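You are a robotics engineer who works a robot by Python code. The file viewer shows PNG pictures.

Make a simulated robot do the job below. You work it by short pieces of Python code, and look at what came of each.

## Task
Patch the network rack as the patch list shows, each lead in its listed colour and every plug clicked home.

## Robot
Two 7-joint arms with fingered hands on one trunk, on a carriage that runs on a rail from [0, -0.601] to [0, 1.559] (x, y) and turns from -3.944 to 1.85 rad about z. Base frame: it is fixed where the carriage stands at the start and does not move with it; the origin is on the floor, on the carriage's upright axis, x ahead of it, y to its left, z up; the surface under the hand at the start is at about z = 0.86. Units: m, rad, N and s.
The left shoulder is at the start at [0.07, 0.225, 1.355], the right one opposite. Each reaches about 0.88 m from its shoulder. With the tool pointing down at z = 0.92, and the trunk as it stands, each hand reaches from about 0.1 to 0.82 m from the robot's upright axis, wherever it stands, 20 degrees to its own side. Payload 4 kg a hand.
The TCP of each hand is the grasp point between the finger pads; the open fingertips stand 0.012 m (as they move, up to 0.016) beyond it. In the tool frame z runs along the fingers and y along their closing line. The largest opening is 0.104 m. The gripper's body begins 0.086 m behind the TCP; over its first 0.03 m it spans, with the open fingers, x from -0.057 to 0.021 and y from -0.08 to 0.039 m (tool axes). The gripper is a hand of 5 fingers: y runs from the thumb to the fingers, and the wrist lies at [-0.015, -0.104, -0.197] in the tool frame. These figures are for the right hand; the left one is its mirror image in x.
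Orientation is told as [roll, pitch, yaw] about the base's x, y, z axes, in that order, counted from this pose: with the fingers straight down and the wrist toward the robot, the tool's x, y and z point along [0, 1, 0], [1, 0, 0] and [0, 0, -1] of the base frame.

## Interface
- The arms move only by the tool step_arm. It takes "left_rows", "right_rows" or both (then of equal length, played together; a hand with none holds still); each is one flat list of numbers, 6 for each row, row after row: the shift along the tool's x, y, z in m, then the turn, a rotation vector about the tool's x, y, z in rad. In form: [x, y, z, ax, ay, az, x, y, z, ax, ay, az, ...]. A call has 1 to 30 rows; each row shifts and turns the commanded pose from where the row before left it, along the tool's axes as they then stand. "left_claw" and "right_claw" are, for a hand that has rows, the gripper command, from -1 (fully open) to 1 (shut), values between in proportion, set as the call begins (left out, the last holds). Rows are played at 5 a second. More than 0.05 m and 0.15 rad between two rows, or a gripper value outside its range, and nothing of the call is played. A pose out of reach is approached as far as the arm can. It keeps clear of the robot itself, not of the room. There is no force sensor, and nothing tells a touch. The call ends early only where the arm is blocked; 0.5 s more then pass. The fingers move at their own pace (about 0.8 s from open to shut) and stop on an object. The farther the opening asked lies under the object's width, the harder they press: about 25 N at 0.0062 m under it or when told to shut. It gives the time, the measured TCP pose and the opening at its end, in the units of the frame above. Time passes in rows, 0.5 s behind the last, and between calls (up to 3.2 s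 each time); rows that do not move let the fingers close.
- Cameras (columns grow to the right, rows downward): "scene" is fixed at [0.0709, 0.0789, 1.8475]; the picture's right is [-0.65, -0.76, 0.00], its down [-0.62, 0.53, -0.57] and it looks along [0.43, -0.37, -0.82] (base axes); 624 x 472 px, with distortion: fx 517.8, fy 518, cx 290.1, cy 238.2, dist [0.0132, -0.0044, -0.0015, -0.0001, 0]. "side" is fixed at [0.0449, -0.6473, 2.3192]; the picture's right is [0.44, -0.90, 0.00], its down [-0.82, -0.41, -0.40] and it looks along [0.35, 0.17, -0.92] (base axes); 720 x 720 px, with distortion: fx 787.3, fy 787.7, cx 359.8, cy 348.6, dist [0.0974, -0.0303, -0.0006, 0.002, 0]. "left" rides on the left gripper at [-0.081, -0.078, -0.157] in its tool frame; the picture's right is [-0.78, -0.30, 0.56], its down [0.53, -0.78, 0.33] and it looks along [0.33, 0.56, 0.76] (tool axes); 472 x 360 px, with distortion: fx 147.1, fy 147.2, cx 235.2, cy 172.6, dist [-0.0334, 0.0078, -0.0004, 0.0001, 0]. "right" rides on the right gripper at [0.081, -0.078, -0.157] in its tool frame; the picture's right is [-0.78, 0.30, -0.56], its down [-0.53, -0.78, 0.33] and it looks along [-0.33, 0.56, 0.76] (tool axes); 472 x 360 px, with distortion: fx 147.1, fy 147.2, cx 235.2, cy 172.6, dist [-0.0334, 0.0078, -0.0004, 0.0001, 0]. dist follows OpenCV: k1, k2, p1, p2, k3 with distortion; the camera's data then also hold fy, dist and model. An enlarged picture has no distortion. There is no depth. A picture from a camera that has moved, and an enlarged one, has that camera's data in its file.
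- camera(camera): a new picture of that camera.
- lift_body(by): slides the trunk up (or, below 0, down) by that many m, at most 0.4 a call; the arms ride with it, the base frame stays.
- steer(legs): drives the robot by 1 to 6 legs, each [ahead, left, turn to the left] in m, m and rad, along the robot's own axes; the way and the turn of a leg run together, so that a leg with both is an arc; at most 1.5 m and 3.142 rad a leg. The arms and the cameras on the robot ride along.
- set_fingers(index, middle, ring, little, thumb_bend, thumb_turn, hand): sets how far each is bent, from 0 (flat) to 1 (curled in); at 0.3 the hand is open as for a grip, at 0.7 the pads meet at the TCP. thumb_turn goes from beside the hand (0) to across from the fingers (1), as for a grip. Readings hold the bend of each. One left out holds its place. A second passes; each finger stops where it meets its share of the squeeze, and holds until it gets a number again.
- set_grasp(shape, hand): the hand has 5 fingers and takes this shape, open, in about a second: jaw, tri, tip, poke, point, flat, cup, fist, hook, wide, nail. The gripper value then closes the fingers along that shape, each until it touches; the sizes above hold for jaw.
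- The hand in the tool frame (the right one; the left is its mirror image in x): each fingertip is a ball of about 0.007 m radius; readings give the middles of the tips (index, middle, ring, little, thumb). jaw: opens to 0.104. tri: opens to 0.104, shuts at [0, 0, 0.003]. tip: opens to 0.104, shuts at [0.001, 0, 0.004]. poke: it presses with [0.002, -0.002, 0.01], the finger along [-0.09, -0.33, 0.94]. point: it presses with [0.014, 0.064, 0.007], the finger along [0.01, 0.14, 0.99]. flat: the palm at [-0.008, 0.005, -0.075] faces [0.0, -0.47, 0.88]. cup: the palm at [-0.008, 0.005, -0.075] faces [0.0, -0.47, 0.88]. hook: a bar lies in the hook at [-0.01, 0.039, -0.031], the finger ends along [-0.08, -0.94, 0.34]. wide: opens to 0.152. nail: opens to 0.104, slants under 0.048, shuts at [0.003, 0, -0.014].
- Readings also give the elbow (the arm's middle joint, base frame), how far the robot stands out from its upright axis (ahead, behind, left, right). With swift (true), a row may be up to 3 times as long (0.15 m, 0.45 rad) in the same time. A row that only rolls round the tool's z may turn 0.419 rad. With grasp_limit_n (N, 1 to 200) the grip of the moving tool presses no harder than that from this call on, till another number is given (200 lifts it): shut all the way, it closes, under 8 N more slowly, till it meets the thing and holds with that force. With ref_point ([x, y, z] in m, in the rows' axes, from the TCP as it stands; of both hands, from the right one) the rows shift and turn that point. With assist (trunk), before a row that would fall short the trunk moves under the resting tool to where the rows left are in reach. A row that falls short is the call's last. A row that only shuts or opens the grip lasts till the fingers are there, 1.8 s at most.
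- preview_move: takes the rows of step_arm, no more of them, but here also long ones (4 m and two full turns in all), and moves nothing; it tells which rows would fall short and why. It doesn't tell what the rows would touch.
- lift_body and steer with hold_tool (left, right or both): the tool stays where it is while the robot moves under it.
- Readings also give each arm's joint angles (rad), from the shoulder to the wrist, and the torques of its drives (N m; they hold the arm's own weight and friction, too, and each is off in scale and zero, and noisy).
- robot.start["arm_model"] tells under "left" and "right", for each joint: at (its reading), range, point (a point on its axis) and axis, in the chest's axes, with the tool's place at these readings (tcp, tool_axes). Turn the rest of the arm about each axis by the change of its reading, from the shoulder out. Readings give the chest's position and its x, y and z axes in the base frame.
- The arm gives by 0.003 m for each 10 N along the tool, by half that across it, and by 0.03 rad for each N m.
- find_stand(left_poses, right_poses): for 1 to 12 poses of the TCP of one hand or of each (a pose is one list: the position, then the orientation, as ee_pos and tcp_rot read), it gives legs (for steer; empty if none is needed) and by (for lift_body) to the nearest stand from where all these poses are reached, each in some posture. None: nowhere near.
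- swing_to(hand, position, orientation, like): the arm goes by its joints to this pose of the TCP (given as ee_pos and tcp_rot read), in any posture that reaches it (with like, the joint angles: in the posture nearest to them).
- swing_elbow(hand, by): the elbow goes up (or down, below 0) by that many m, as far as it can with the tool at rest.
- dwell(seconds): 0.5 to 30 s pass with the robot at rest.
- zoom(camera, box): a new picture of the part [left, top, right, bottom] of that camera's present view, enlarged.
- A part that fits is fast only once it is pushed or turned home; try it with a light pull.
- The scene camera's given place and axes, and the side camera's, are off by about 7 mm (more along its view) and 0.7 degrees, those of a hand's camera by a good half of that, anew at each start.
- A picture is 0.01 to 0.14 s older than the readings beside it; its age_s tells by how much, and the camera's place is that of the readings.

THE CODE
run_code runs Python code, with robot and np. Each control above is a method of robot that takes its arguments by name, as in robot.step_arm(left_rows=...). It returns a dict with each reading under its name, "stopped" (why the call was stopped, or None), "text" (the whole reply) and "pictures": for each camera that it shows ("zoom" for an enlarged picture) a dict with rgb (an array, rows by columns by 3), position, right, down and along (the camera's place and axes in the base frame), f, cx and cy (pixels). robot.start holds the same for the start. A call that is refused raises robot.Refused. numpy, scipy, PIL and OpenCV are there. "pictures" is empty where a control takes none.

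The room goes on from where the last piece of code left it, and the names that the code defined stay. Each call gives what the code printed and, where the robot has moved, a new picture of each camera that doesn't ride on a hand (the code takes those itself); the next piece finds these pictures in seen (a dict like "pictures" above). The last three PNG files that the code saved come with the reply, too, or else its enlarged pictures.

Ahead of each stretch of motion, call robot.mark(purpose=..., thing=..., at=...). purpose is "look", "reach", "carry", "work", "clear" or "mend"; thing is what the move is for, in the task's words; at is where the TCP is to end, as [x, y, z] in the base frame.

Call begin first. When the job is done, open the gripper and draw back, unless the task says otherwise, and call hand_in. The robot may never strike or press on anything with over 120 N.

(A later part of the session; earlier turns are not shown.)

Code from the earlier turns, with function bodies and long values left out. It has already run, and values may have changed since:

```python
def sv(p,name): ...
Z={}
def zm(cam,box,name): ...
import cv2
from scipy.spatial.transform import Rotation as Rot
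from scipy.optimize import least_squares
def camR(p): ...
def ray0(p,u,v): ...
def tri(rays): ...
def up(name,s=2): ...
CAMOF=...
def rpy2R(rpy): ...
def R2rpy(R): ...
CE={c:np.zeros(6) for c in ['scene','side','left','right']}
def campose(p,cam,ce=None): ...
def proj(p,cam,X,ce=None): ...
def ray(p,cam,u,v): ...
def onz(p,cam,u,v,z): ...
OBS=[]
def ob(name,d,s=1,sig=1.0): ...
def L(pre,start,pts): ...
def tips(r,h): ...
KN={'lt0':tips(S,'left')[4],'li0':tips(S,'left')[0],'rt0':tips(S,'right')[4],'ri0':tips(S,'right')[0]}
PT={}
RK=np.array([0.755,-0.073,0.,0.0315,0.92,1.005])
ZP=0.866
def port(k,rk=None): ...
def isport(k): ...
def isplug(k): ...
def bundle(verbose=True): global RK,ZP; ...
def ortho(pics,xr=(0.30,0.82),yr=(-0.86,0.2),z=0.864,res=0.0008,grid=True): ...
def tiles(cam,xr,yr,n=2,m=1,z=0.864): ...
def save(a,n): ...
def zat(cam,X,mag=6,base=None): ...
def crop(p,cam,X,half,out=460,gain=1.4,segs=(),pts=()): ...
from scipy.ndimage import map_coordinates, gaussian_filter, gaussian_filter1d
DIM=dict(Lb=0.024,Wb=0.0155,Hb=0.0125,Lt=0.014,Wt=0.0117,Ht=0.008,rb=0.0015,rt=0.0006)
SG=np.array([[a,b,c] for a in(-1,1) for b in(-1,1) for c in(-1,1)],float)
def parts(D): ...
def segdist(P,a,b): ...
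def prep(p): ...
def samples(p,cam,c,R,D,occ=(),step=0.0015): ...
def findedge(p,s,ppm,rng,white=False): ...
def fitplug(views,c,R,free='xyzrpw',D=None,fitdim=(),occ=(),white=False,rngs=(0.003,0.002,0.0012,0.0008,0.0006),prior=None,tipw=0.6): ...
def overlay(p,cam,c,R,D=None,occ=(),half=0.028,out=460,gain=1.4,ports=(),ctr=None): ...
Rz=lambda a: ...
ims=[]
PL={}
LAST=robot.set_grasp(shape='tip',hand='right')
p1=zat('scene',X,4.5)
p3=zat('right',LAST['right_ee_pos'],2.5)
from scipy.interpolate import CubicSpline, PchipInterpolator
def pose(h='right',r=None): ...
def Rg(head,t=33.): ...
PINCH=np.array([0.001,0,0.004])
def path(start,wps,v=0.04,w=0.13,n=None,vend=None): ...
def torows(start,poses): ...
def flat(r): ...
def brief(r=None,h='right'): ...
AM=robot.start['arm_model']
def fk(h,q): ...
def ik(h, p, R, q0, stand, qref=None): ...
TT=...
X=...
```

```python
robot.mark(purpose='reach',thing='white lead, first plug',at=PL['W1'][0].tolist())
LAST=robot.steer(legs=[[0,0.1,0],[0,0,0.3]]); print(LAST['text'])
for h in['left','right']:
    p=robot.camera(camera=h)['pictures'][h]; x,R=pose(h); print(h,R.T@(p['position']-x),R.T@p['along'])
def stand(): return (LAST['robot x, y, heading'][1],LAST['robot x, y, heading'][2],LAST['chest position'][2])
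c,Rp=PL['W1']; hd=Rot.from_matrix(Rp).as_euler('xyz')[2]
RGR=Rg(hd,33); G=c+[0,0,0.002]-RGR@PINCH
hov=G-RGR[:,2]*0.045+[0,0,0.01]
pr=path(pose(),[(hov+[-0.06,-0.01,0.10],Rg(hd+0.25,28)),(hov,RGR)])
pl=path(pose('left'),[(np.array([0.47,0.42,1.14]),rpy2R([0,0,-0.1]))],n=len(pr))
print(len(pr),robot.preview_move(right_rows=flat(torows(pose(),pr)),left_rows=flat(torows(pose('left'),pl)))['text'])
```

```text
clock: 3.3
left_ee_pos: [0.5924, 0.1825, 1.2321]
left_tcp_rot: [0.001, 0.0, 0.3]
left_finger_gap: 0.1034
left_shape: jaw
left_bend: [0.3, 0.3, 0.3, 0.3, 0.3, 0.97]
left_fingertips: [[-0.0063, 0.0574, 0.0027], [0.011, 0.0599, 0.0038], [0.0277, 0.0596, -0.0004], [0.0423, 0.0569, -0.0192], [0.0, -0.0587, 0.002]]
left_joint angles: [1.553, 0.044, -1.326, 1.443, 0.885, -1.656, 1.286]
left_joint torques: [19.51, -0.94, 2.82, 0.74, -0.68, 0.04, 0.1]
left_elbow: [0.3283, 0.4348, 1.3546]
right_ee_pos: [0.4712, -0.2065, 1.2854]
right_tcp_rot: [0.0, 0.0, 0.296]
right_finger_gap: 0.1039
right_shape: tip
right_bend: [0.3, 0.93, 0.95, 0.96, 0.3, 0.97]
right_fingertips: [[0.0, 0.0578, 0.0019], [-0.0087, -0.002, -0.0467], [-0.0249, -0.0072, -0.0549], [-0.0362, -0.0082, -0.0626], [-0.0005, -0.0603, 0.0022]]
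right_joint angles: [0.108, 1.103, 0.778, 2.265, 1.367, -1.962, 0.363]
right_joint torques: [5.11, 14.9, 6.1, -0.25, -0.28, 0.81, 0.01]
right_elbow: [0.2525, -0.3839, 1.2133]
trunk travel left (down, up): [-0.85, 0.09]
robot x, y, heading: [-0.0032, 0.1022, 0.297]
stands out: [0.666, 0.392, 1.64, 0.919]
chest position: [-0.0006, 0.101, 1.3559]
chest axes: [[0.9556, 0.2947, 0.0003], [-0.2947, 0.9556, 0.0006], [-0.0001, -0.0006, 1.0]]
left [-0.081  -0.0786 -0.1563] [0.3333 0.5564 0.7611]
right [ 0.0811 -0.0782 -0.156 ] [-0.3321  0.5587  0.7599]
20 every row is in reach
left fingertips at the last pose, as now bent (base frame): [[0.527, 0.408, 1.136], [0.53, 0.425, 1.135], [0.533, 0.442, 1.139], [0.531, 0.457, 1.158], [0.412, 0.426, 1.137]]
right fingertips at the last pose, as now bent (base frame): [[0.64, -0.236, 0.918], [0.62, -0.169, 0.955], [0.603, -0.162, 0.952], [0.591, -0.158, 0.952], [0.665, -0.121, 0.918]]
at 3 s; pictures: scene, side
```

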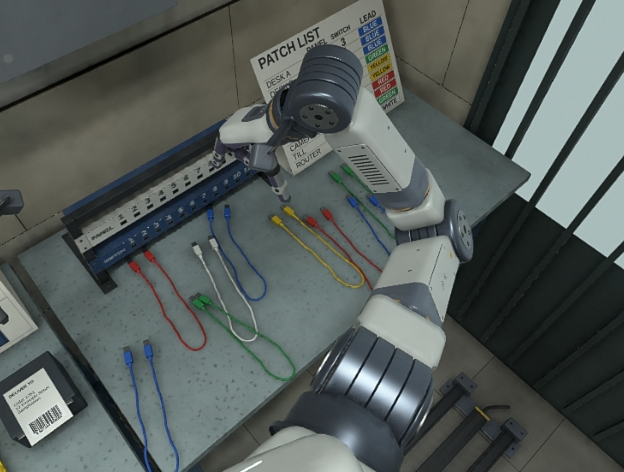

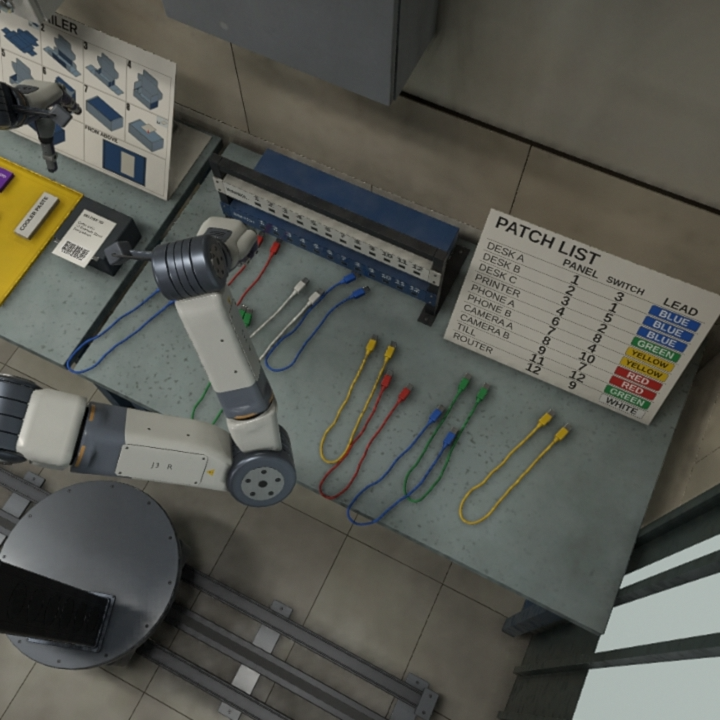

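```python
TR=0.0002
def rect(p,cam,X,hy,hz,ce=None):
    ys=np.arange(-hy,hy+1e-9,TR);zs=np.arange(-hz,hz+1e-9,TR)
    Y,Zz=np.meshgrid(ys,zs); ey=np.array([np.sin(RK[2]),-np.cos(RK[2]),0])
    P=X+Y[...,None]*ey-Zz[...,None]*np.array([0,0,1.])
    uv=proj(p,cam,P,ce).astype(np.float32); H,W=p['rgb'].shape[:2]
    Rc,t=campose(p,cam,ce)
    if (X-t)@Rc[:,2]<0.03 or uv[...,0].min()<0 or uv[...,1].min()<0 or uv[...,0].max()>W-1 or uv[...,1].max()>H-1: return None
    if '_g' not in p: p['_g']=cv2.cvtColor(np.asarray(p['rgb']).astype(np.uint8),cv2.COLOR_RGB2GRAY).astype(np.float32)
    return cv2.remap(p['_g'],uv[...,0],uv[...,1],cv2.INTER_CUBIC)
def match(im,T):
    r=cv2.matchTemplate(im,T,cv2.TM_CCOEFF_NORMED); _,s,_,(i,j)=cv2.minMaxLoc(r)
    if i in(0,r.shape[1]-1) or j in(0,r.shape[0]-1): return 0,0,0
    f=lambda a,b,c:0.5*(a-c)/(a-2*b+c)
    return s,(i+f(*r[j,i-1:i+2])-(r.shape[1]-1)/2)*TR,(j+f(*r[j-1:j+2,i])-(r.shape[0]-1)/2)*TR
def synth(row):
    Y,Zz=np.meshgrid(np.arange(-0.009,0.009+1e-9,TR),np.arange(-0.0066,0.0066+1e-9,TR))
    d=np.maximum(np.abs(Y)-0.0063,np.abs(Zz)-0.0042)
    T=np.where(d<0,40,np.where(d<0.0008,130,70 if row=='S' else 190)).astype(np.float32)
    return gaussian_filter(T,1.5)
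NOFF=np.array([0,0,0.0135]); TEX={}
ALLP=[r+str(i) for r in'SP' for i in range(1,13)]
for k in ALLP:
    p=zat('scene',port(k)); s,dy,dz=match(rect(p,'scene',port(k),0.012,0.0096),synth(k[0]))
    X=port(k)+[0,-dy,-dz]; print(k,'%.2f %.2f %.2f'%(s,dy*1e3,dz*1e3),end=' | ')
    TEX[k]=rect(p,'scene',X,0.009,0.0066); TEX[k+'n']=rect(p,'scene',X+NOFF,0.010,0.0072)
save(np.clip(np.vstack([np.hstack([np.vstack([TEX[r+str(i)+'n'][:,5:-5],TEX[r+str(i)]]) for i in range(1,13)]) for r in'PS']),0,255).astype(np.uint8),'a.png')
_port=port
def port(k,rk=None): return _port(k[:-1],rk)+NOFF if k[-1]=='n' else _port(k,rk)
def isport(k): return k[0] in 'SP' and k[1:].rstrip('n').isdigit()
def detect(p,cam,thr=0.85,sr=0.004,ce=None,keys=None):
    out=[]; Rc,t=campose(p,cam,ce)
    for k in keys or TEX:
        T=TEX[k]; X=port(k); hy=(T.shape[1]-1)/2*TR;hz=(T.shape[0]-1)/2*TR
        d=(X-t)/np.linalg.norm(X-t)
        if d[0]<0.12: continue
        im=rect(p,cam,X,hy+sr,hz+sr,ce)
        if im is None: continue
        uv=proj(p,cam,np.array([X,X+[0,0.001,0],X+[0,0,0.001]]),ce); sy,sz=np.linalg.norm(uv[1:]-uv[0],axis=1)
        Tb=gaussian_filter(T,(max(0.01,0.7/sz*5-1.5),max(0.01,0.7/sy*5-1.5)))
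        s,dy,dz=match(im,Tb)
        if s>thr: out.append((k,s,dy,dz,proj(p,cam,X+[0,-dy,-dz],ce)))
    return out
def addrack(p,cam,sig=0.5,**kw):
    d=detect(p,cam,**kw)
    for k,s,dy,dz,uv in d: OBS.append([p,cam,k,uv[0],uv[1],sig])
    if d: print(cam,len(d),'mean off',np.round(np.mean([[x[2],x[3]] for x in d],0)*1e3,2),'sd',np.round(np.std([[x[2],x[3]] for x in d],0)*1e3,2))
    else: print(cam,'none')
    return d
print()
OBS=[o for o in OBS if not isport(o[2])]
for nm in['l1','r1','sa','sb']: addrack(Z[nm],CAMOF[nm],0.6)
for k in['S2','S6','S11']: addrack(zat('scene',port(k)+[0,0,0.045]),'scene',0.6)
for k in['S3','S10']:
    addrack(zat('right',port(k)+[0,0,0.045],3.5),'right',0.6,sr=0.006); addrack(zat('left',port(k)+[0,0,0.045],4),'left',0.6,sr=0.006)
bundle(False)
```

```text
S1 0.86 0.05 0.53 | S2 0.86 0.08 0.52 | S3 0.86 0.14 0.31 | S4 0.84 0.12 0.41 | S5 0.86 0.11 0.36 | S6 0.87 0.07 0.25 | S7 0.89 0.01 0.06 | S8 0.89 0.02 -0.01 | S9 0.88 0.14 0.16 | S10 0.89 0.18 0.00 | S11 0.89 -0.00 -0.15 | S12 0.13 0.28 0.18 | P1 0.98 0.04 0.18 | P2 0.98 0.00 0.29 | P3 0.98 0.02 0.20 | P4 0.98 0.02 0.18 | P5 0.98 0.06 0.10 | P6 0.98 0.05 0.01 | P7 0.98 0.07 -0.06 | P8 0.89 -0.07 -0.02 | P9 0.73 0.31 0.22 | P10 0.00 0.00 0.00 | P11 0.35 2.69 0.09 | P12 0.00 0.00 0.00 | 
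left 37 mean off [-0.09  0.77] sd [0.19 0.22]
right 37 mean off [-0.51  0.58] sd [0.24 0.34]
side 28 mean off [ 0.09 -0.05] sd [0.19 0.11]
side 9 mean off [-0.02 -0.  ] sd [0.25 0.13]
scene 18 mean off [0.05 0.37] sd [0.05 0.12]
scene 28 mean off [0.12 0.15] sd [0.09 0.07]
scene 20 mean off [ 0.25 -0.08] sd [0.85 0.26]
right 36 mean off [-1.64 -0.15] sd [0.83 0.74]
left 13 mean off [-2.59  0.1 ] sd [0.11 0.21]
right 31 mean off [-1.66  0.08] sd [0.29 0.9 ]
left none
cost 120.06448292269872 720
RK [ 0.7395 -0.0737  0.0029  0.0311  0.927   1.0123] ZP 0.8648486356540599 sd [0.0016 0.0011 0.0022 0.0001 0.0022 0.002  0.0024]
scene [ 0.0073 -0.0056 -0.0107 -0.0144  0.0085 -0.0001]
side [ 0.0006 -0.0044  0.0053  0.0026 -0.005  -0.0047]
left [-0.0009 -0.0039 -0.0008  0.002   0.005  -0.0014]
right [ 0.0009  0.0008  0.0016 -0.0029  0.0043 -0.0032]
at 3 s; pictures: a.png
```

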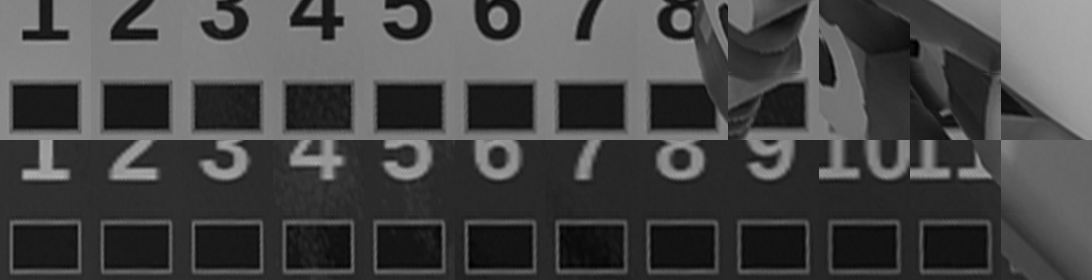

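```python
NOFF=np.array([0,0,0.0185])
for k in ALLP:
    p=Z['ca'] if int(k[1:])>=8 else zat('scene',port(k))
    s,dy,dz=match(rect(p,'scene',port(k),0.011,0.0086),synth(k[0]))
    X=port(k)+[0,-dy,-dz]; print(k,'%.2f %.2f %.2f'%(s,dy*1e3,dz*1e3),end=' | ')
    TEX[k]=rect(p,'scene',X,0.009,0.0066); TEX[k+'n']=rect(p,'scene',X+NOFF,0.011,0.009)
save(np.clip(1.4*np.vstack([np.hstack([np.vstack([TEX[r+str(i)+'n'],np.pad(TEX[r+str(i)],((0,0),(10,10)))]) for i in range(1,13)]) for r in'PS']),0,255).astype(np.uint8),'a.png')
pics={id(o[0]):(o[0],o[1]) for o in OBS if isport(o[2])}
OBS=[o for o in OBS if not isport(o[2])]
print()
for p,cam in list(pics.values())+[(Z['ca'],'scene')]: addrack(p,cam,0.6,sr=0.005,thr=0.88)
bundle(False)
CMD={'right':pose(),'left':pose('left')}
LOG=[]
def play(poses,claw=None,left=None,**kw):
    global LAST
    for i in range(0,len(poses),30):
        a=dict(right_rows=flat(torows(CMD['right'],poses[i:i+30])),**kw)
        if claw is not None: a['right_claw']=float(claw)
        if left is not None: a['left_rows']=flat(torows(CMD['left'],left[i:i+30])); CMD['left']=left[i:i+30][-1]
        LAST=robot.step_arm(**a); CMD['right']=poses[i:i+30][-1]
        x,R=pose(); e=np.r_[x-CMD['right'][0],Rot.from_matrix(R@CMD['right'][1].T).as_rotvec()]; LOG.append(e)
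        if LAST['stopped']: print('STOPPED',LAST['text']); break
    print('t',LAST['clock'],'n',len(poses),'pos',x,'err mm/mrad',np.round(e*1e3,1),'gap',LAST['right_finger_gap'],'tips',LAST['right_fingertips'][0],LAST['right_fingertips'][4],'elb',LAST['right_elbow'])
    return LAST
def gapc(g): return 1-2*g/0.104
pl=path(pose('left'),[(np.array([0.5,0.36,1.2]),pose('left')[1])],n=len(pr))
play(pr,claw=gapc(0.025),left=pl); print(LAST['text'])
X=pose()[0]
v=[(zat('side',X),'side'),(zat('scene',X),'scene'),(zat('right',X+[0,0,-0.02],4),'right')]
T=tips(LAST,'right')
save(np.hstack([crop(p,cam,X,220,pts=[(t,) for t in T]) for p,cam in v]),'b.png')
```

```text
S1 0.84 -0.01 0.09 | S2 0.85 0.04 0.03 | S3 0.85 0.01 0.09 | S4 0.83 0.02 0.13 | S5 0.84 -0.00 0.12 | S6 0.86 -0.05 0.06 | S7 0.87 -0.12 -0.08 | S8 0.86 -0.08 -0.18 | S9 0.87 -0.12 -0.17 | S10 0.87 -0.16 -0.18 | S11 0.88 -0.17 -0.16 | S12 0.87 -0.20 -0.17 | P1 0.98 0.04 -0.10 | P2 0.98 -0.01 0.06 | P3 0.98 0.00 0.01 | P4 0.98 -0.02 0.04 | P5 0.98 -0.10 0.07 | P6 0.98 -0.01 -0.03 | P7 0.98 0.00 -0.06 | P8 0.98 -0.14 -0.14 | P9 0.98 -0.14 -0.14 | P10 0.98 -0.17 -0.14 | P11 0.98 -0.22 -0.14 | P12 0.98 -0.24 -0.14 | 
left 45 mean off [0.63 0.58] sd [0.21 0.1 ]
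right 46 mean off [-0.19  0.75] sd [0.18 0.24]
side 28 mean off [0.01 0.02] sd [0.18 0.12]
side 20 mean off [-0.03  0.07] sd [0.19 0.13]
scene 17 mean off [-0.01  0.1 ] sd [0.02 0.05]
scene 26 mean off [0.03 0.02] sd [0.04 0.06]
scene 7 mean off [-0.09 -0.09] sd [0.04 0.02]
right 36 mean off [-0.22 -0.42] sd [0.12 0.1 ]
left 11 mean off [-0.71  0.05] sd [0.11 0.17]
right 30 mean off [-0.13 -0.27] sd [0.08 0.09]
scene 23 mean off [-0.15 -0.16] sd [0.05 0.02]
cost 52.53348992946315 784
RK [ 0.7405 -0.0735  0.0034  0.0311  0.926   1.0114] ZP 0.8636741990533824 sd [0.0015 0.0011 0.0021 0.0001 0.002  0.0018 0.0021]
scene [ 0.0077 -0.0049 -0.0115 -0.0138  0.0079  0.0001]
side [ 0.0011 -0.0048  0.0036  0.0025 -0.0048 -0.0052]
left [-0.0011 -0.0043 -0.      0.0018  0.0054 -0.0018]
right [ 0.0006  0.001   0.0017 -0.0024  0.0053 -0.0027]
t 7.8 n 20 pos [ 0.6518 -0.1792  0.9194] err mm/mrad [ 0.8  1.7 -0.8  2.4  1.5  5.9] gap 0.0262 tips [-0.0007, 0.0188, 0.0045] [0.0001, -0.0207, 0.0031] elb [0.2829, -0.216, 1.0763]
clock: 7.8
left_ee_pos: [0.5006, 0.3614, 1.1993]
left_tcp_rot: [0.001, 0.0, 0.3]
left_finger_gap: 0.1034
left_shape: jaw
left_bend: [0.3, 0.3, 0.3, 0.3, 0.3, 0.97]
left_fingertips: [[-0.0063, 0.0574, 0.0027], [0.011, 0.0599, 0.0038], [0.0277, 0.0596, -0.0004], [0.0423, 0.0569, -0.0192], [0.0, -0.0587, 0.002]]
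left_joint angles: [1.422, 0.632, -1.272, 1.972, 0.918, -1.614, 1.227]
left_joint torques: [16.03, -0.09, 3.29, 0.83, -0.56, 0.17, 0.05]
left_elbow: [0.2156, 0.5986, 1.3224]
right_ee_pos: [0.6518, -0.1792, 0.9194]
right_tcp_rot: [0.574, 0.002, -1.779]
right_finger_gap: 0.0262
right_shape: tip
right_bend: [0.61, 0.93, 0.95, 0.96, 0.6, 1.0]
right_fingertips: [[-0.0007, 0.0188, 0.0045], [-0.0087, -0.002, -0.0467], [-0.025, -0.0069, -0.0554], [-0.0373, -0.0081, -0.0624], [0.0001, -0.0207, 0.0031]]
right_joint angles: [0.295, 0.522, -0.358, 1.508, -0.251, -1.723, 2.461]
right_joint torques: [11.15, 9.37, 5.79, 6.92, -1.03, -0.34, -0.05]
right_elbow: [0.2829, -0.216, 1.0763]
left joints allow a turn about the tool's z of: [3.84, -2.269]
right joints allow a turn about the tool's z of: [3.491, -6.283]
trunk travel left (down, up): [-0.85, 0.09]
robot x, y, heading: [-0.0032, 0.1022, 0.299]
stands out: [0.631, 0.393, 1.64, 0.919]
chest position: [0.0003, 0.1016, 1.3584]
chest axes: [[0.9555, 0.2952, 0.0001], [-0.2952, 0.9555, 0.0001], [-0.0001, -0.0001, 1.0]]
at 8 s; pictures: scene, side, a.png, b.png
```

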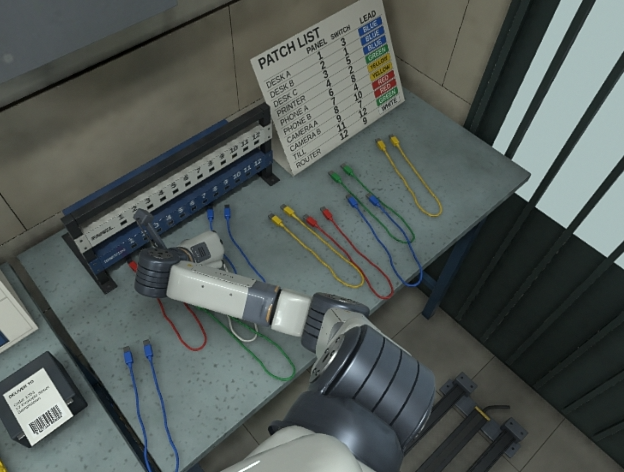

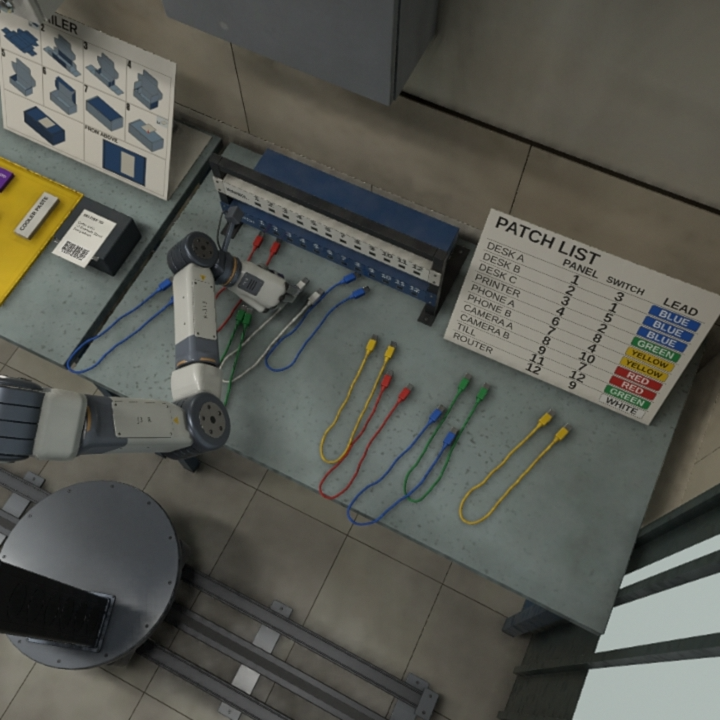

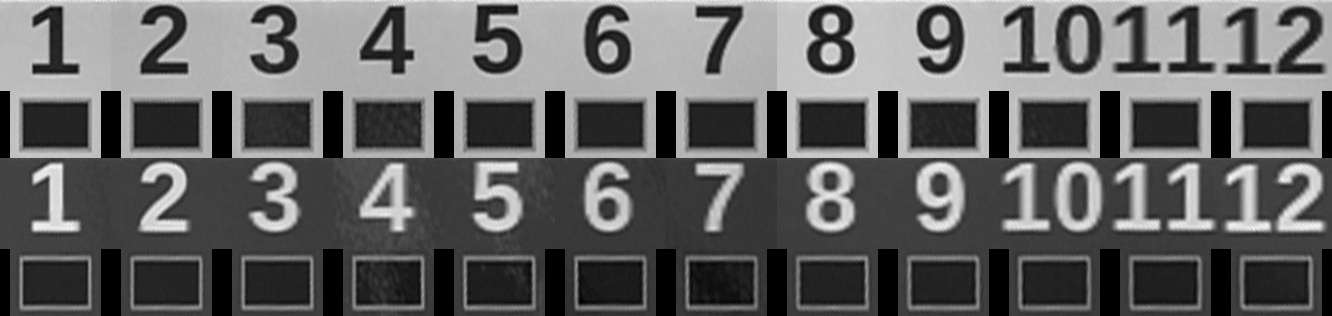

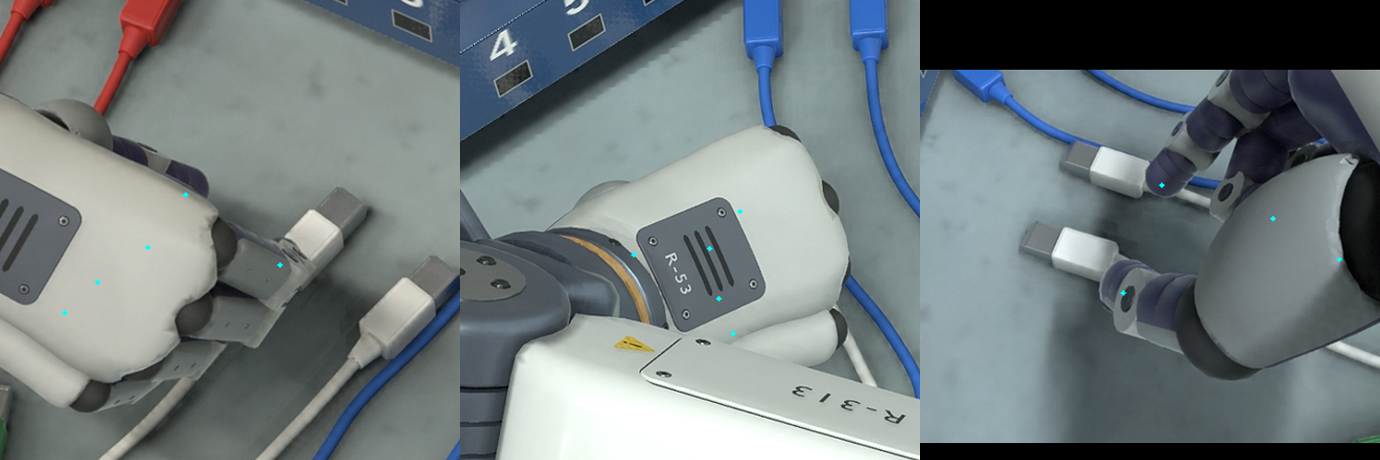

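```python
def campose(p,cam,ce=None):
    e=(CE if ce is None else ce)[cam]
    if ce is None and '_pe' in p: e=e+p['_pe']
    R=p.get('_R')
    if R is None: R=camR(p); p['_R']=R
    return R@Rot.from_rotvec(e[3:]).as_matrix(), np.array(p['position'],float)+R@e[:3]
def fingocc(x=None,R=None,r=None):
    r=r or LAST
    if x is None: x,R=pose(r=r)
    ti,tt=np.array(r['right_fingertips'][0]),np.array(r['right_fingertips'][4])
    W=lambda q:x+R@q
    return [(W(ti),W(ti+[0.001,0.016,-0.028]),0.0095),(W(ti+[0.001,0.012,-0.022]),W(ti+[0.003,0.018,-0.07]),0.0125),(W(tt),W(tt+[0,-0.008,-0.02]),0.0095),(W(tt+[0,-0.008,-0.02]),W(tt+[0,-0.012,-0.05]),0.0135)]
def plugobs(p,cam,k,c,R,occ=(),sig=0.8):
    Rc,t=campose(p,cam); d=(c-t)/np.linalg.norm(c-t)
    c2,R2,_,inf=fitplug([(p,cam)],c,R,'xyzw',occ=occ,white=k[0]=='W',prior=lambda a,B:np.array([(a-c)@d/0.002]))
    u,v=proj(p,cam,c2); OBS.append([p,cam,k,u,v,sig]); print(k,cam,'shift',np.round((c2-c)*1e3,1),'yaw',np.degrees(Rot.from_matrix(R2).as_euler('xyz')[2]).round(1),inf)
    return overlay(p,cam,c2,R2,occ=occ,out=340)
YAW=dict(W1=-0.215,W2=-0.24,B3=-0.6,B4=-0.6,R1=0.0,R2=0.0,Y1=0.07,Y2=0.066)
hb=robot.camera(camera='right')['pictures']['right']
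sv(hb,'c.png')
ims=[];occ=fingocc()
for k in['W1','W2','B4','R2']:
    ims.append(plugobs(zat('right',PT[k],6,hb),'right',k,PT[k],Rz(YAW[k]),occ))
for k in['S2','S5','P4','S9']: addrack(zat('right',port(k),3,hb),'right',0.6,sr=0.006)
bundle(False)
p=zat('right',pose()[0],6,hb); T=tips(LAST,'right')
save(np.hstack(ims),'a.png')
im=crop(p,'right',pose()[0],150,900,pts=[(t,) for t in T])
for t in T[[0,4]]:
    u=(proj(p,'right',t)-proj(p,'right',pose()[0]))*3+450; Rc,tc=campose(p,'right'); cv2.circle(im,(int(u[0]),int(u[1])),int(3*0.007*p['f']/((t-tc)@Rc[:,2])),(0,255,0),1)
save(im,'b.png')
```

```text
W1 right shift [-4.7 -1.3  7.5] yaw -11.9 {'n': [53], 'med': 0.05, 'sd': array([0.2 , 0.48, 1.16, 5.71])}
W2 right shift [-3.8 -3.   0.6] yaw -14.4 {'n': [39], 'med': 0.081, 'sd': array([0.25, 0.86, 1.59, 8.67])}
B4 right shift [ 1.6 -0.8 -0.6] yaw -47.5 {'n': [23], 'med': 0.096, 'sd': array([ 0.62,  1.71,  1.76, 14.66])}
R2 right shift [-4.2 -3.5  3. ] yaw 3.8 {'n': [54], 'med': 0.035, 'sd': array([0.43, 0.03, 1.  , 3.79])}
right 4 mean off [4.52 2.95] sd [0.62 0.44]
right none
right none
right none
cost 91.60198199974536 806
RK [ 0.738  -0.0744  0.0034  0.0311  0.9287  1.0139] ZP 0.8662059891375313 sd [0.0009 0.0007 0.0019 0.0001 0.0016 0.0015 0.0017]
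scene [ 0.009  -0.0054 -0.0116 -0.0139  0.008   0.    ]
side [ 0.0002 -0.0043  0.0043  0.0023 -0.0048 -0.0052]
left [-0.0008 -0.0036 -0.0026  0.0016  0.0052 -0.0018]
right [-0.0001  0.0035 -0.0003  0.0003  0.0067 -0.0016]
at 8 s; pictures: c.png, a.png, b.png
```

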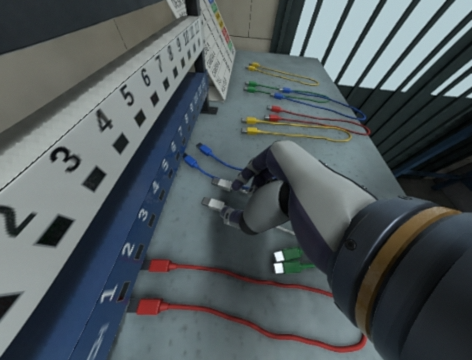

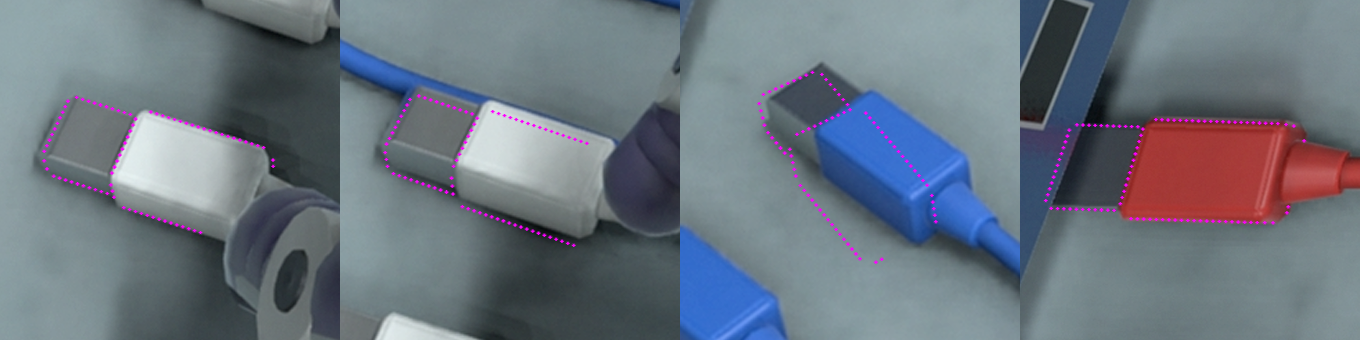

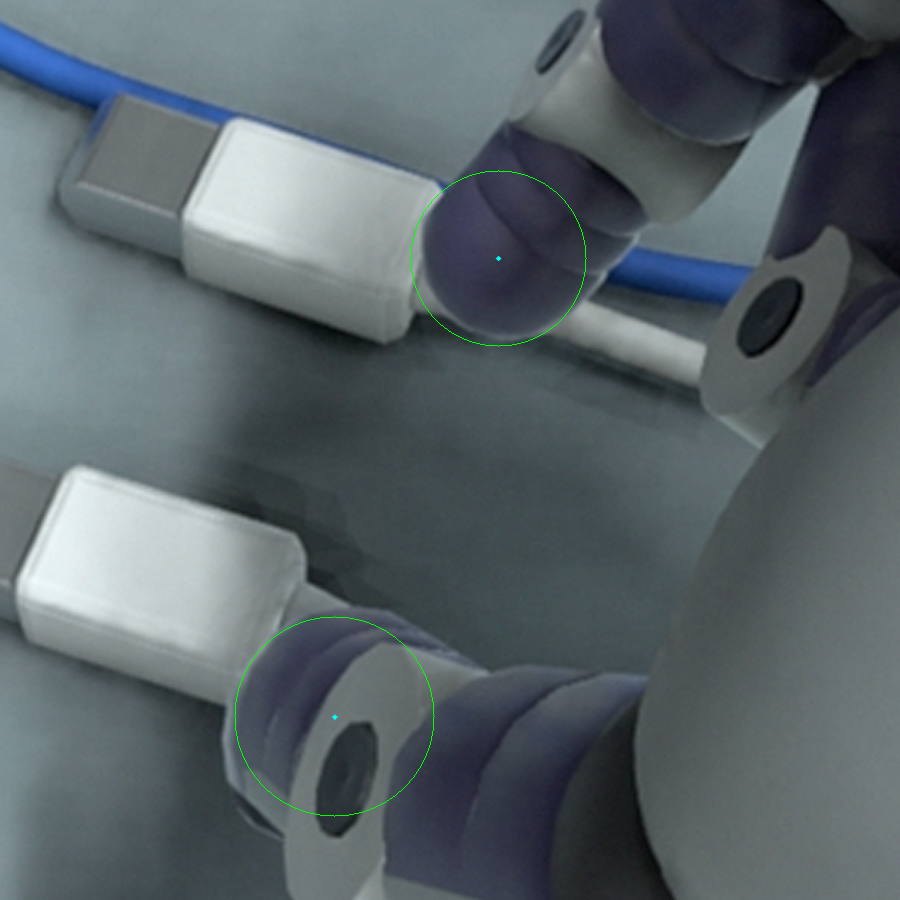

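```python
OBS=[o for o in OBS if not (o[1]=='right' and np.allclose(o[0]['position'],hb['position']))]
def colmap(p,col):
    key='_c'+col
    if key not in p:
        lab=prep(p); Lq,a,b=lab[...,0],lab[...,1],lab[...,2]; C=np.hypot(a,b); h=np.degrees(np.arctan2(b,a))
        if col=='W': m=np.clip((Lq-np.median(Lq)-4)/14,0,1)*np.clip((16-C)/6,0,1)
        else:
            h0={'R':33,'G':148,'B':-75,'Y':90}[col]; dh=np.abs((h-h0+180)%360-180)
            m=np.clip((C-(20 if col=='B' else 14))/10,0,1)*np.clip((32-dh)/10,0,1)
        p[key]=m.astype(np.float32)
    return p[key]
def occmask(p,cam,occ):
    m=np.ones(p['rgb'].shape[:2],np.float32); Rc,t=campose(p,cam)
    for A,B,rr in occ:
        qa,qb=proj(p,cam,np.array([A,B])); dep=min((A-t)@Rc[:,2],(B-t)@Rc[:,2])
        if dep>0.02 and np.abs([qa,qb]).max()<20000: cv2.line(m,tuple(int(x) for x in qa),tuple(int(x) for x in qb),0,int(2*rr*p['f']/dep))
    return m
def coarse(p,cam,c,R,col,occ=(),sr=0.01,yaws=(0,)):
    m=(colmap(p,col)*2-1)*occmask(p,cam,occ); Rc,t=campose(p,cam); dep=(c-t)@Rc[:,2]; ppm=p['f']/dep; best=None
    u0=proj(p,cam,c); hs=int(0.022*ppm)+4; n=int(sr*ppm)
    big=cv2.getRectSubPix(cv2.copyMakeBorder(m,600,600,600,600,cv2.BORDER_CONSTANT,value=0),(2*(hs+n)+1,)*2,(float(u0[0])+600,float(u0[1])+600))
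    for yw in yaws:
        R2=R@Rz(yw); T=np.zeros((2*hs+1,)*2,np.float32)
        def poly(V,val): cv2.fillConvexPoly(T,cv2.convexHull(np.round((proj(p,cam,c+V@R2.T)-u0+hs)*16).astype(np.int32)),val,cv2.LINE_8,4)
        hd_=np.array([DIM['Lb'],DIM['Wb'],DIM['Hb']])/2-0.0004
        poly(SG*(hd_+0.0022),-1.0); poly(SG*[0.006,0.0058,0.004]+[0.018,0,0],-1.0); poly(SG*[0.005,0.0028,0.0028]+[-0.016,0,0],0.5); poly(SG*hd_,1.0)
        r=cv2.matchTemplate(big,T,cv2.TM_CCORR)/np.abs(T).sum(); _,s,_,(i,j)=cv2.minMaxLoc(r)
        if best is None or s>best[0]: best=(s,u0+[i-n,j-n],R2)
    o,d=ray(p,cam,*best[1]); return o+d*dep/(d@Rc[:,2]),best[2],best[0]
def plugobs(p,cam,k,c,R,occ=(),sig=0.8,add=True):
    c1,R1,s=coarse(p,cam,c,R,k[0],occ)
    Rc,t=campose(p,cam); d=(c1-t)/np.linalg.norm(c1-t)
    c2,R2,_,inf=fitplug([(p,cam)],c1,R1,'xyzw',occ=occ,white=k[0]=='W',rngs=(0.0012,0.0008,0.0006),prior=lambda a,B:np.array([(a-c1)@d/0.002]))
    u,v=proj(p,cam,c2)
    if add: OBS.append([p,cam,k,u,v,sig])
    print(k,cam,'%.2f'%s,'shift',np.round((c2-c)*1e3,1),'yaw',np.degrees(Rot.from_matrix(R2).as_euler('xyz')[2]).round(1),inf)
    return overlay(p,cam,c2,R2,occ=occ,out=340)
ims=[]
for k in['W1','W2','B4','R2','B3','R1','Y1','Y2']:
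    ims.append(plugobs(zat('right',PT[k],6,hb),'right',k,PT[k],Rz(YAW[k]),occ))
save(np.vstack([np.hstack(ims[:4]),np.hstack(ims[4:])]),'a.png')
for k in['S2','S5','P4','P7','S9']: addrack(zat('right',port(k)+NOFF/2,3,hb),'right',0.8,sr=0.008)
import inspect
def bundle(verbose=True):
    global RK,ZP
    free=sorted({o[2] for o in OBS if not isport(o[2]) and o[2] not in KN})
    for k in free:
        if k not in PT: PT[k]=tri([ray(o[0],o[1],o[3],o[4]) for o in OBS if o[2]==k])[0]
    cams=list(CE); pics=[]; KEY=lambda p,cam:(cam,)+tuple(np.round(p['position'],4))
    for o in OBS:
        if o[1] in('left','right') and KEY(o[0],o[1]) not in pics: pics.append(KEY(o[0],o[1]))
    x0=np.concatenate([CE[c] for c in cams]+[RK,[ZP]]+[PT[k] for k in free]+[np.zeros(6*len(pics))])
    groups={}
    for o in OBS: groups.setdefault(id(o[0]),[]).append(o)
    def unpack(x):
        return {c:x[6*i:6*i+6] for i,c in enumerate(cams)},x[24:30],x[30],{k:x[31+3*i:34+3*i] for i,k in enumerate(free)},x[31+3*len(free):].reshape(-1,6)
    def res(x,det=False):
        ce,rk,zp,pt,pe=unpack(x); r=[];D=[]; PP={k:port(k,rk) for k in TEX}; PP.update(KN); PP.update(pt)
        for g in groups.values():
            p,cam=g[0][0],g[0][1]; X=np.array([PP[o[2]] for o in g]); c2=ce
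            if cam in('left','right'): c2={cam:ce[cam]+pe[pics.index(KEY(p,cam))]}
            e=proj(p,cam,X,c2)-np.array([[o[3],o[4]] for o in g])
            r.append((e/np.array([o[5] for o in g])[:,None]).ravel()); D.append((cam,[o[2] for o in g],e))
        if det: return D
        for c in cams:
            s=1 if c in('scene','side') else 0.6
            r.append(ce[c][:3]/(np.array([.005,.005,.008])*s)); r.append(ce[c][3:]/(0.009*s))
        r.append([(pt[k][2]-zp)/0.0005 for k in free if isplug(k)])
        r.append((pe/np.array([.001]*3+[.002]*3)).ravel())
        return np.concatenate(r)
    s=least_squares(res,x0,loss='soft_l1',x_scale=0.001,f_scale=2)
    ce,rk,zp,pt,pe=unpack(s.x); CE.update(ce); RK=rk.copy(); ZP=zp; PT.update(pt)
    sd=np.sqrt(np.diag(np.linalg.inv(s.jac.T@s.jac)))
    print('cost',s.cost,len(s.fun));print('RK',np.round(RK,5).tolist(),'ZP',ZP,'sd',sd[24:31])
    for c in cams: print(c,CE[c])
    if verbose:
        for k,e in zip(pics,pe): print(k[0],np.round(e*1e3,1))
        for cam,ks,e in res(s.x,True):
            if np.abs(e).max()>2.5: print(cam,len(ks),'rms %.2f'%np.sqrt((e**2).mean()),{k:np.round(x,1).tolist() for k,x in zip(ks,e) if np.abs(x).max()>2.5})
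bundle()
```

```text
W1 right 0.61 shift [-1.1  1.8  4.9] yaw -12.0 {'n': [53], 'med': 0.049, 'sd': array([0.21, 0.51, 1.22, 6.1 ])}
W2 right 0.52 shift [-1.  -2.  -0.1] yaw -18.9 {'n': [48], 'med': 0.143, 'sd': array([0.26, 0.98, 1.65, 7.81])}
B4 right 0.85 shift [-4.6 -1.4  3.2] yaw -35.2 {'n': [53], 'med': 0.06, 'sd': array([0.38, 1.  , 1.06, 4.92])}
R2 right 0.89 shift [-0.9 -0.1  1. ] yaw 3.9 {'n': [56], 'med': 0.029, 'sd': array([0.38, 0.03, 0.87, 3.32])}
B3 right 0.87 shift [-0.9 -0.2  1. ] yaw -34.9 {'n': [49], 'med': 0.049, 'sd': array([0.39, 0.69, 0.86, 4.67])}
R1 right 0.86 shift [  3.2   3.3 -12.1] yaw 3.2 {'n': [67], 'med': 0.088, 'sd': array([0.39, 0.18, 0.91, 5.3 ])}
Y1 right 0.94 shift [-0.4  7.1  7. ] yaw 4.5 {'n': [55], 'med': 0.051, 'sd': array([0.12, 0.96, 0.78, 6.24])}
Y2 right 0.94 shift [-0.1 11.   8.8] yaw 4.2 {'n': [55], 'med': 0.071, 'sd': array([0.13, 1.16, 0.82, 6.6 ])}
right 4 mean off [0.35 0.38] sd [0.15 0.14]
right 10 mean off [1.34 0.11] sd [0.51 0.23]
right 11 mean off [ 1.31 -0.14] sd [0.4  0.31]
right 19 mean off [ 2.02 -0.64] sd [0.6  0.22]
right 15 mean off [ 1.91 -0.2 ] sd [0.45 0.29]
cost 73.59688018489491 924
RK [0.7385, -0.07426, 0.00379, 0.03106, 0.9284, 1.01352] ZP 0.8660133331333085 sd [0.0011 0.0009 0.0021 0.0001 0.0017 0.0016 0.0018]
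scene [ 0.009  -0.005  -0.0112 -0.0134  0.0077 -0.0001]
side [ 0.0011 -0.0042  0.0048  0.0026 -0.0052 -0.0056]
left [-0.0008 -0.0038 -0.0019  0.0014  0.0052 -0.0017]
right [-0.0005  0.0031  0.0007 -0.0004  0.0064 -0.0017]
left [-0.6 -0.2  0.2 -0.1 -0.  -0.4]
right [ 0.9 -0.5 -0.2 -0.1 -0.   0.1]
right [ 0.2 -0.3 -0.2 -0.2  0.8 -1.3]
left [ 0.5 -0.2 -0.3  0.3  0.7  0.2]
right [-1.2  1.3  0.4  0.2 -0.   1. ]
side 3 rms 3.84 {'lt0': [3.7, -6.8], 'li0': [-5.0, 1.7]}
scene 3 rms 3.25 {'R1': [-1.0, 3.0], 'lt0': [0.3, -7.1]}
scene 4 rms 2.54 {'rt0': [-5.6, -3.0], 'ri0': [3.2, 0.6]}
right 2 rms 3.98 {'rt0': [1.3, -7.8]}
at 8 s; pictures: a.png
```

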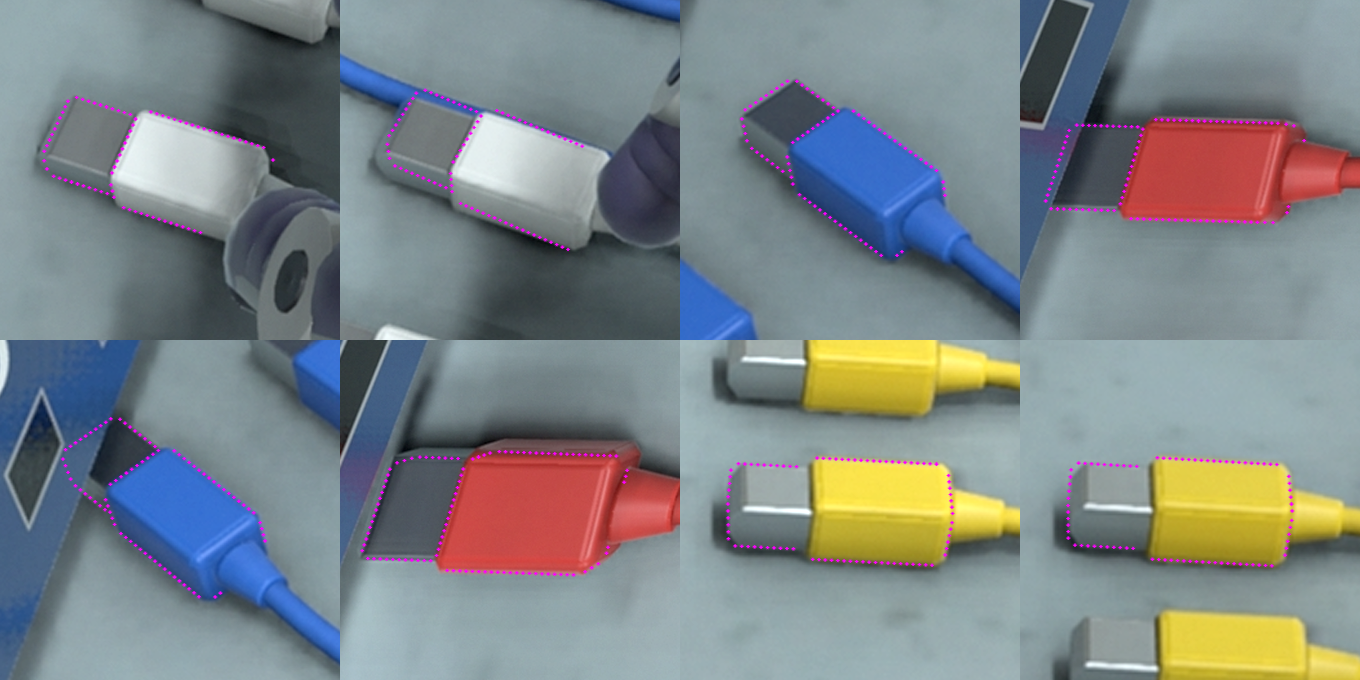

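```python
OBS=[o for o in OBS if not (o[1]=='right' and o[2] in('R1','W2') and np.allclose(o[0]['position'],hb['position']))]
DIM.update(Ln=0.002,cn=0.0012,Lt=0.0128,Lb=0.024,Wb=0.0142,Hb=0.0112)
SQ=np.array([[1,b,c] for b in(-1,1) for c in(-1,1)],float)
def parts(D):
    body=SG*(np.array([D['Lb'],D['Wb'],D['Hb']])/2-D['rb']); w,h=D['Wt']/2-D['rt'],D['Ht']/2-D['rt']; e=D['Lb']/2+D['Lt']-D['rt']
    tip=np.vstack([SQ*[D['Lb']/2-0.001,w,h],SQ*[e-D['Ln'],w,h],SQ*[e,w-D['cn'],h-D['cn']]])
    return [(body,D['rb']),(tip,D['rt'])]
def fitplug(views,c,R,free='xyzrpw',D=None,fitdim=(),occ=(),white=False,rngs=(0.0015,0.001,0.0007,0.0005),prior=None,tipw=0.6,dimsd=0.003):
    D=dict(D or DIM); c=np.array(c,float); R=np.array(R); idx=['xyzrpw'.index(f) for f in free]
    for rng in rngs:
        M=[]
        for p,cam in views:
            ss,ppm=samples(p,cam,c,R,D,(occ.get(cam,[]) if isinstance(occ,dict) else occ),step=0.001); mm=[]
            for s in ss:
                e=findedge(p,s,ppm,rng,white)
                if e is not None and e[1]>0.7: mm.append((s,e[0],min(1,e[1]/3)*(1 if s[0]==0 else tipw)))
            if mm: M.append((p,cam,ppm,np.array([[m[0][0]*8+m[0][1],m[0][0]*8+m[0][2]] for m in mm]),np.array([m[0][3] for m in mm]),np.array([m[0][4] for m in mm]),np.array([m[1] for m in mm]),np.array([m[2] for m in mm])))
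        def up_(x):
            e=np.zeros(6);e[idx]=x[:len(idx)];D2=dict(D)
            for i,k in enumerate(fitdim): D2[k]=D[k]+x[len(idx)+i]
            return c+e[:3],R@Rot.from_rotvec(e[3:]).as_matrix(),D2
        def res(x):
            c2,R2,D2=up_(x); pp=parts(D2); V=np.vstack([pp[0][0],pp[1][0]]); rr=np.repeat([pp[0][1],pp[1][1]],[8,12]); r=[]
            for p,cam,ppm,ab,tt,nr,q,w in M:
                uv=proj(p,cam,c2+V@R2.T); P=uv[ab[:,0]]*(1-tt[:,None])+uv[ab[:,1]]*tt[:,None]
                r.append(w*(((P-q)*nr).sum(1)/ppm+rr[ab[:,0]])/0.0002)
            if prior is not None: r.append(np.tile(prior(c2,R2)/4,16))
            r.append(x/np.array([0.005 if i<3 else 0.2 for i in idx]+[dimsd]*len(fitdim)))
            return np.concatenate(r)
        s=least_squares(res,np.zeros(len(idx)+len(fitdim)),loss='cauchy',f_scale=max(0.9,rng/0.0007),x_scale=[0.001 if i<3 else 0.05 for i in idx]+[0.001]*len(fitdim))
        c,R,D=up_(s.x)
    sd=np.sqrt(np.diag(np.linalg.inv(s.jac.T@s.jac)))
    return c,R,D,dict(n=[len(m[4]) for m in M],med=round(float(np.median(np.abs(s.fun[:sum(len(m[4]) for m in M)])))*0.2,3),sd=np.round(sd*1000,2))
def locate(items,ctrs=(),base=None,mag=3,sr=0.005,verbose=True):
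    """pose error of the right hand camera at this rest pose, from rack marks; applies it to the given pictures"""
    base=base or robot.camera(camera='right')['pictures']['right']; obs=[]
    for X in ctrs:
        p=zat('right',X,mag,base)
        obs+=[(p,port(k),uv,0.8) for k,s,dy,dz,uv in detect(p,'right',thr=0.86,sr=sr)]
    obs+=[(o[0],PT[o[2]],np.array(o[3:5]),o[5]) for o in OBS if o[1]=='right' and isplug(o[2]) and np.allclose(o[0]['position'],base['position'])]
    def res(e): return np.concatenate([(proj(p,'right',X,{'right':CE['right']+e})-uv)/s for p,X,uv,s in obs]+[np.tile(e/np.array([.001]*3+[.002]*3)/2,4)])
    s=least_squares(res,np.zeros(6),loss='cauchy',f_scale=1.5,x_scale=0.001)
    if verbose: print('locate n',len(obs),'pe',np.round(s.x*1e3,1),'med px',np.round(np.median(np.abs(s.fun[:2*len(obs)]))*0.8,2) if obs else None)
    for p in list(items)+[base]: p['_pe']=s.x
    return s.x
pe=locate([],[port(k)+NOFF/2 for k in['S2','S5','P4','P7','S9']],hb)
ims=[]
for k in['Y1','Y2','B4','R2','W1']:
    ph=zat('right',PT[k],6,hb); ph['_pe']=pe
    vs=[(ph,'right'),(zat('side',PT[k]),'side')]+([(zat('scene',PT[k]),'scene')] if k not in('W1','R2') else [])
    c,R,D,inf=fitplug(vs,PT[k],Rz(YAW[k]),'xyzw',fitdim=['Lb','Wb','Hb','Lt','Wt','Ht','rb'],occ=occ,white=k[0]=='W',dimsd=0.0005)
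    print(k,c,c-PT[k],Rot.from_matrix(R).as_euler('xyz')[2].round(3),{a:round(float(b)*1000,2) for a,b in D.items()},inf['med']); PL[k]=(c,R)
    ims.append(np.vstack([overlay(p,cam,c,R,D,occ=occ,out=280) for p,cam in vs[:2]]))
save(np.hstack(ims),'a.png')
```

```text
locate n 66 pe [-1.1  1.2  0.3 -0.  -0.2  0.5] med px 0.19
Y1 [ 0.6264 -0.3778  0.8656] [-0.0004  0.0001 -0.0002] 0.076 {'Lb': 24.13, 'Wb': 14.23, 'Hb': 12.87, 'Lt': 12.81, 'Wt': 12.08, 'Ht': 8.06, 'rb': 2.81, 'rt': 0.6, 'Ln': 2.0, 'cn': 1.2} 0.07
Y2 [ 0.6293 -0.4178  0.8656] [-0.0003  0.0003 -0.0001] 0.067 {'Lb': 24.16, 'Wb': 14.18, 'Hb': 13.14, 'Lt': 12.71, 'Wt': 11.36, 'Ht': 8.92, 'rb': 2.82, 'rt': 0.6, 'Ln': 2.0, 'cn': 1.2} 0.063
B4 [ 0.7204 -0.3023  0.8659] [-0.0003  0.0003  0.0001] -0.621 {'Lb': 23.25, 'Wb': 13.38, 'Hb': 11.86, 'Lt': 13.77, 'Wt': 12.55, 'Ht': 5.64, 'rb': 1.21, 'rt': 0.6, 'Ln': 2.0, 'cn': 1.2} 0.076
R2 [ 0.7381 -0.0956  0.8652] [ 0.0004  0.0001 -0.001 ] 0.07 {'Lb': 23.98, 'Wb': 14.43, 'Hb': 12.02, 'Lt': 10.8, 'Wt': 11.88, 'Ht': 8.65, 'rb': 2.57, 'rt': 0.6, 'Ln': 2.0, 'cn': 1.2} 0.034
W1 [ 0.6785 -0.1867  0.8655] [ 0.0002 -0.0001 -0.0005] -0.21 {'Lb': 23.27, 'Wb': 13.78, 'Hb': 11.83, 'Lt': 13.53, 'Wt': 12.39, 'Ht': 7.59, 'rb': 1.08, 'rt': 0.6, 'Ln': 2.0, 'cn': 1.2} 0.043
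at 8 s; pictures: a.png
```

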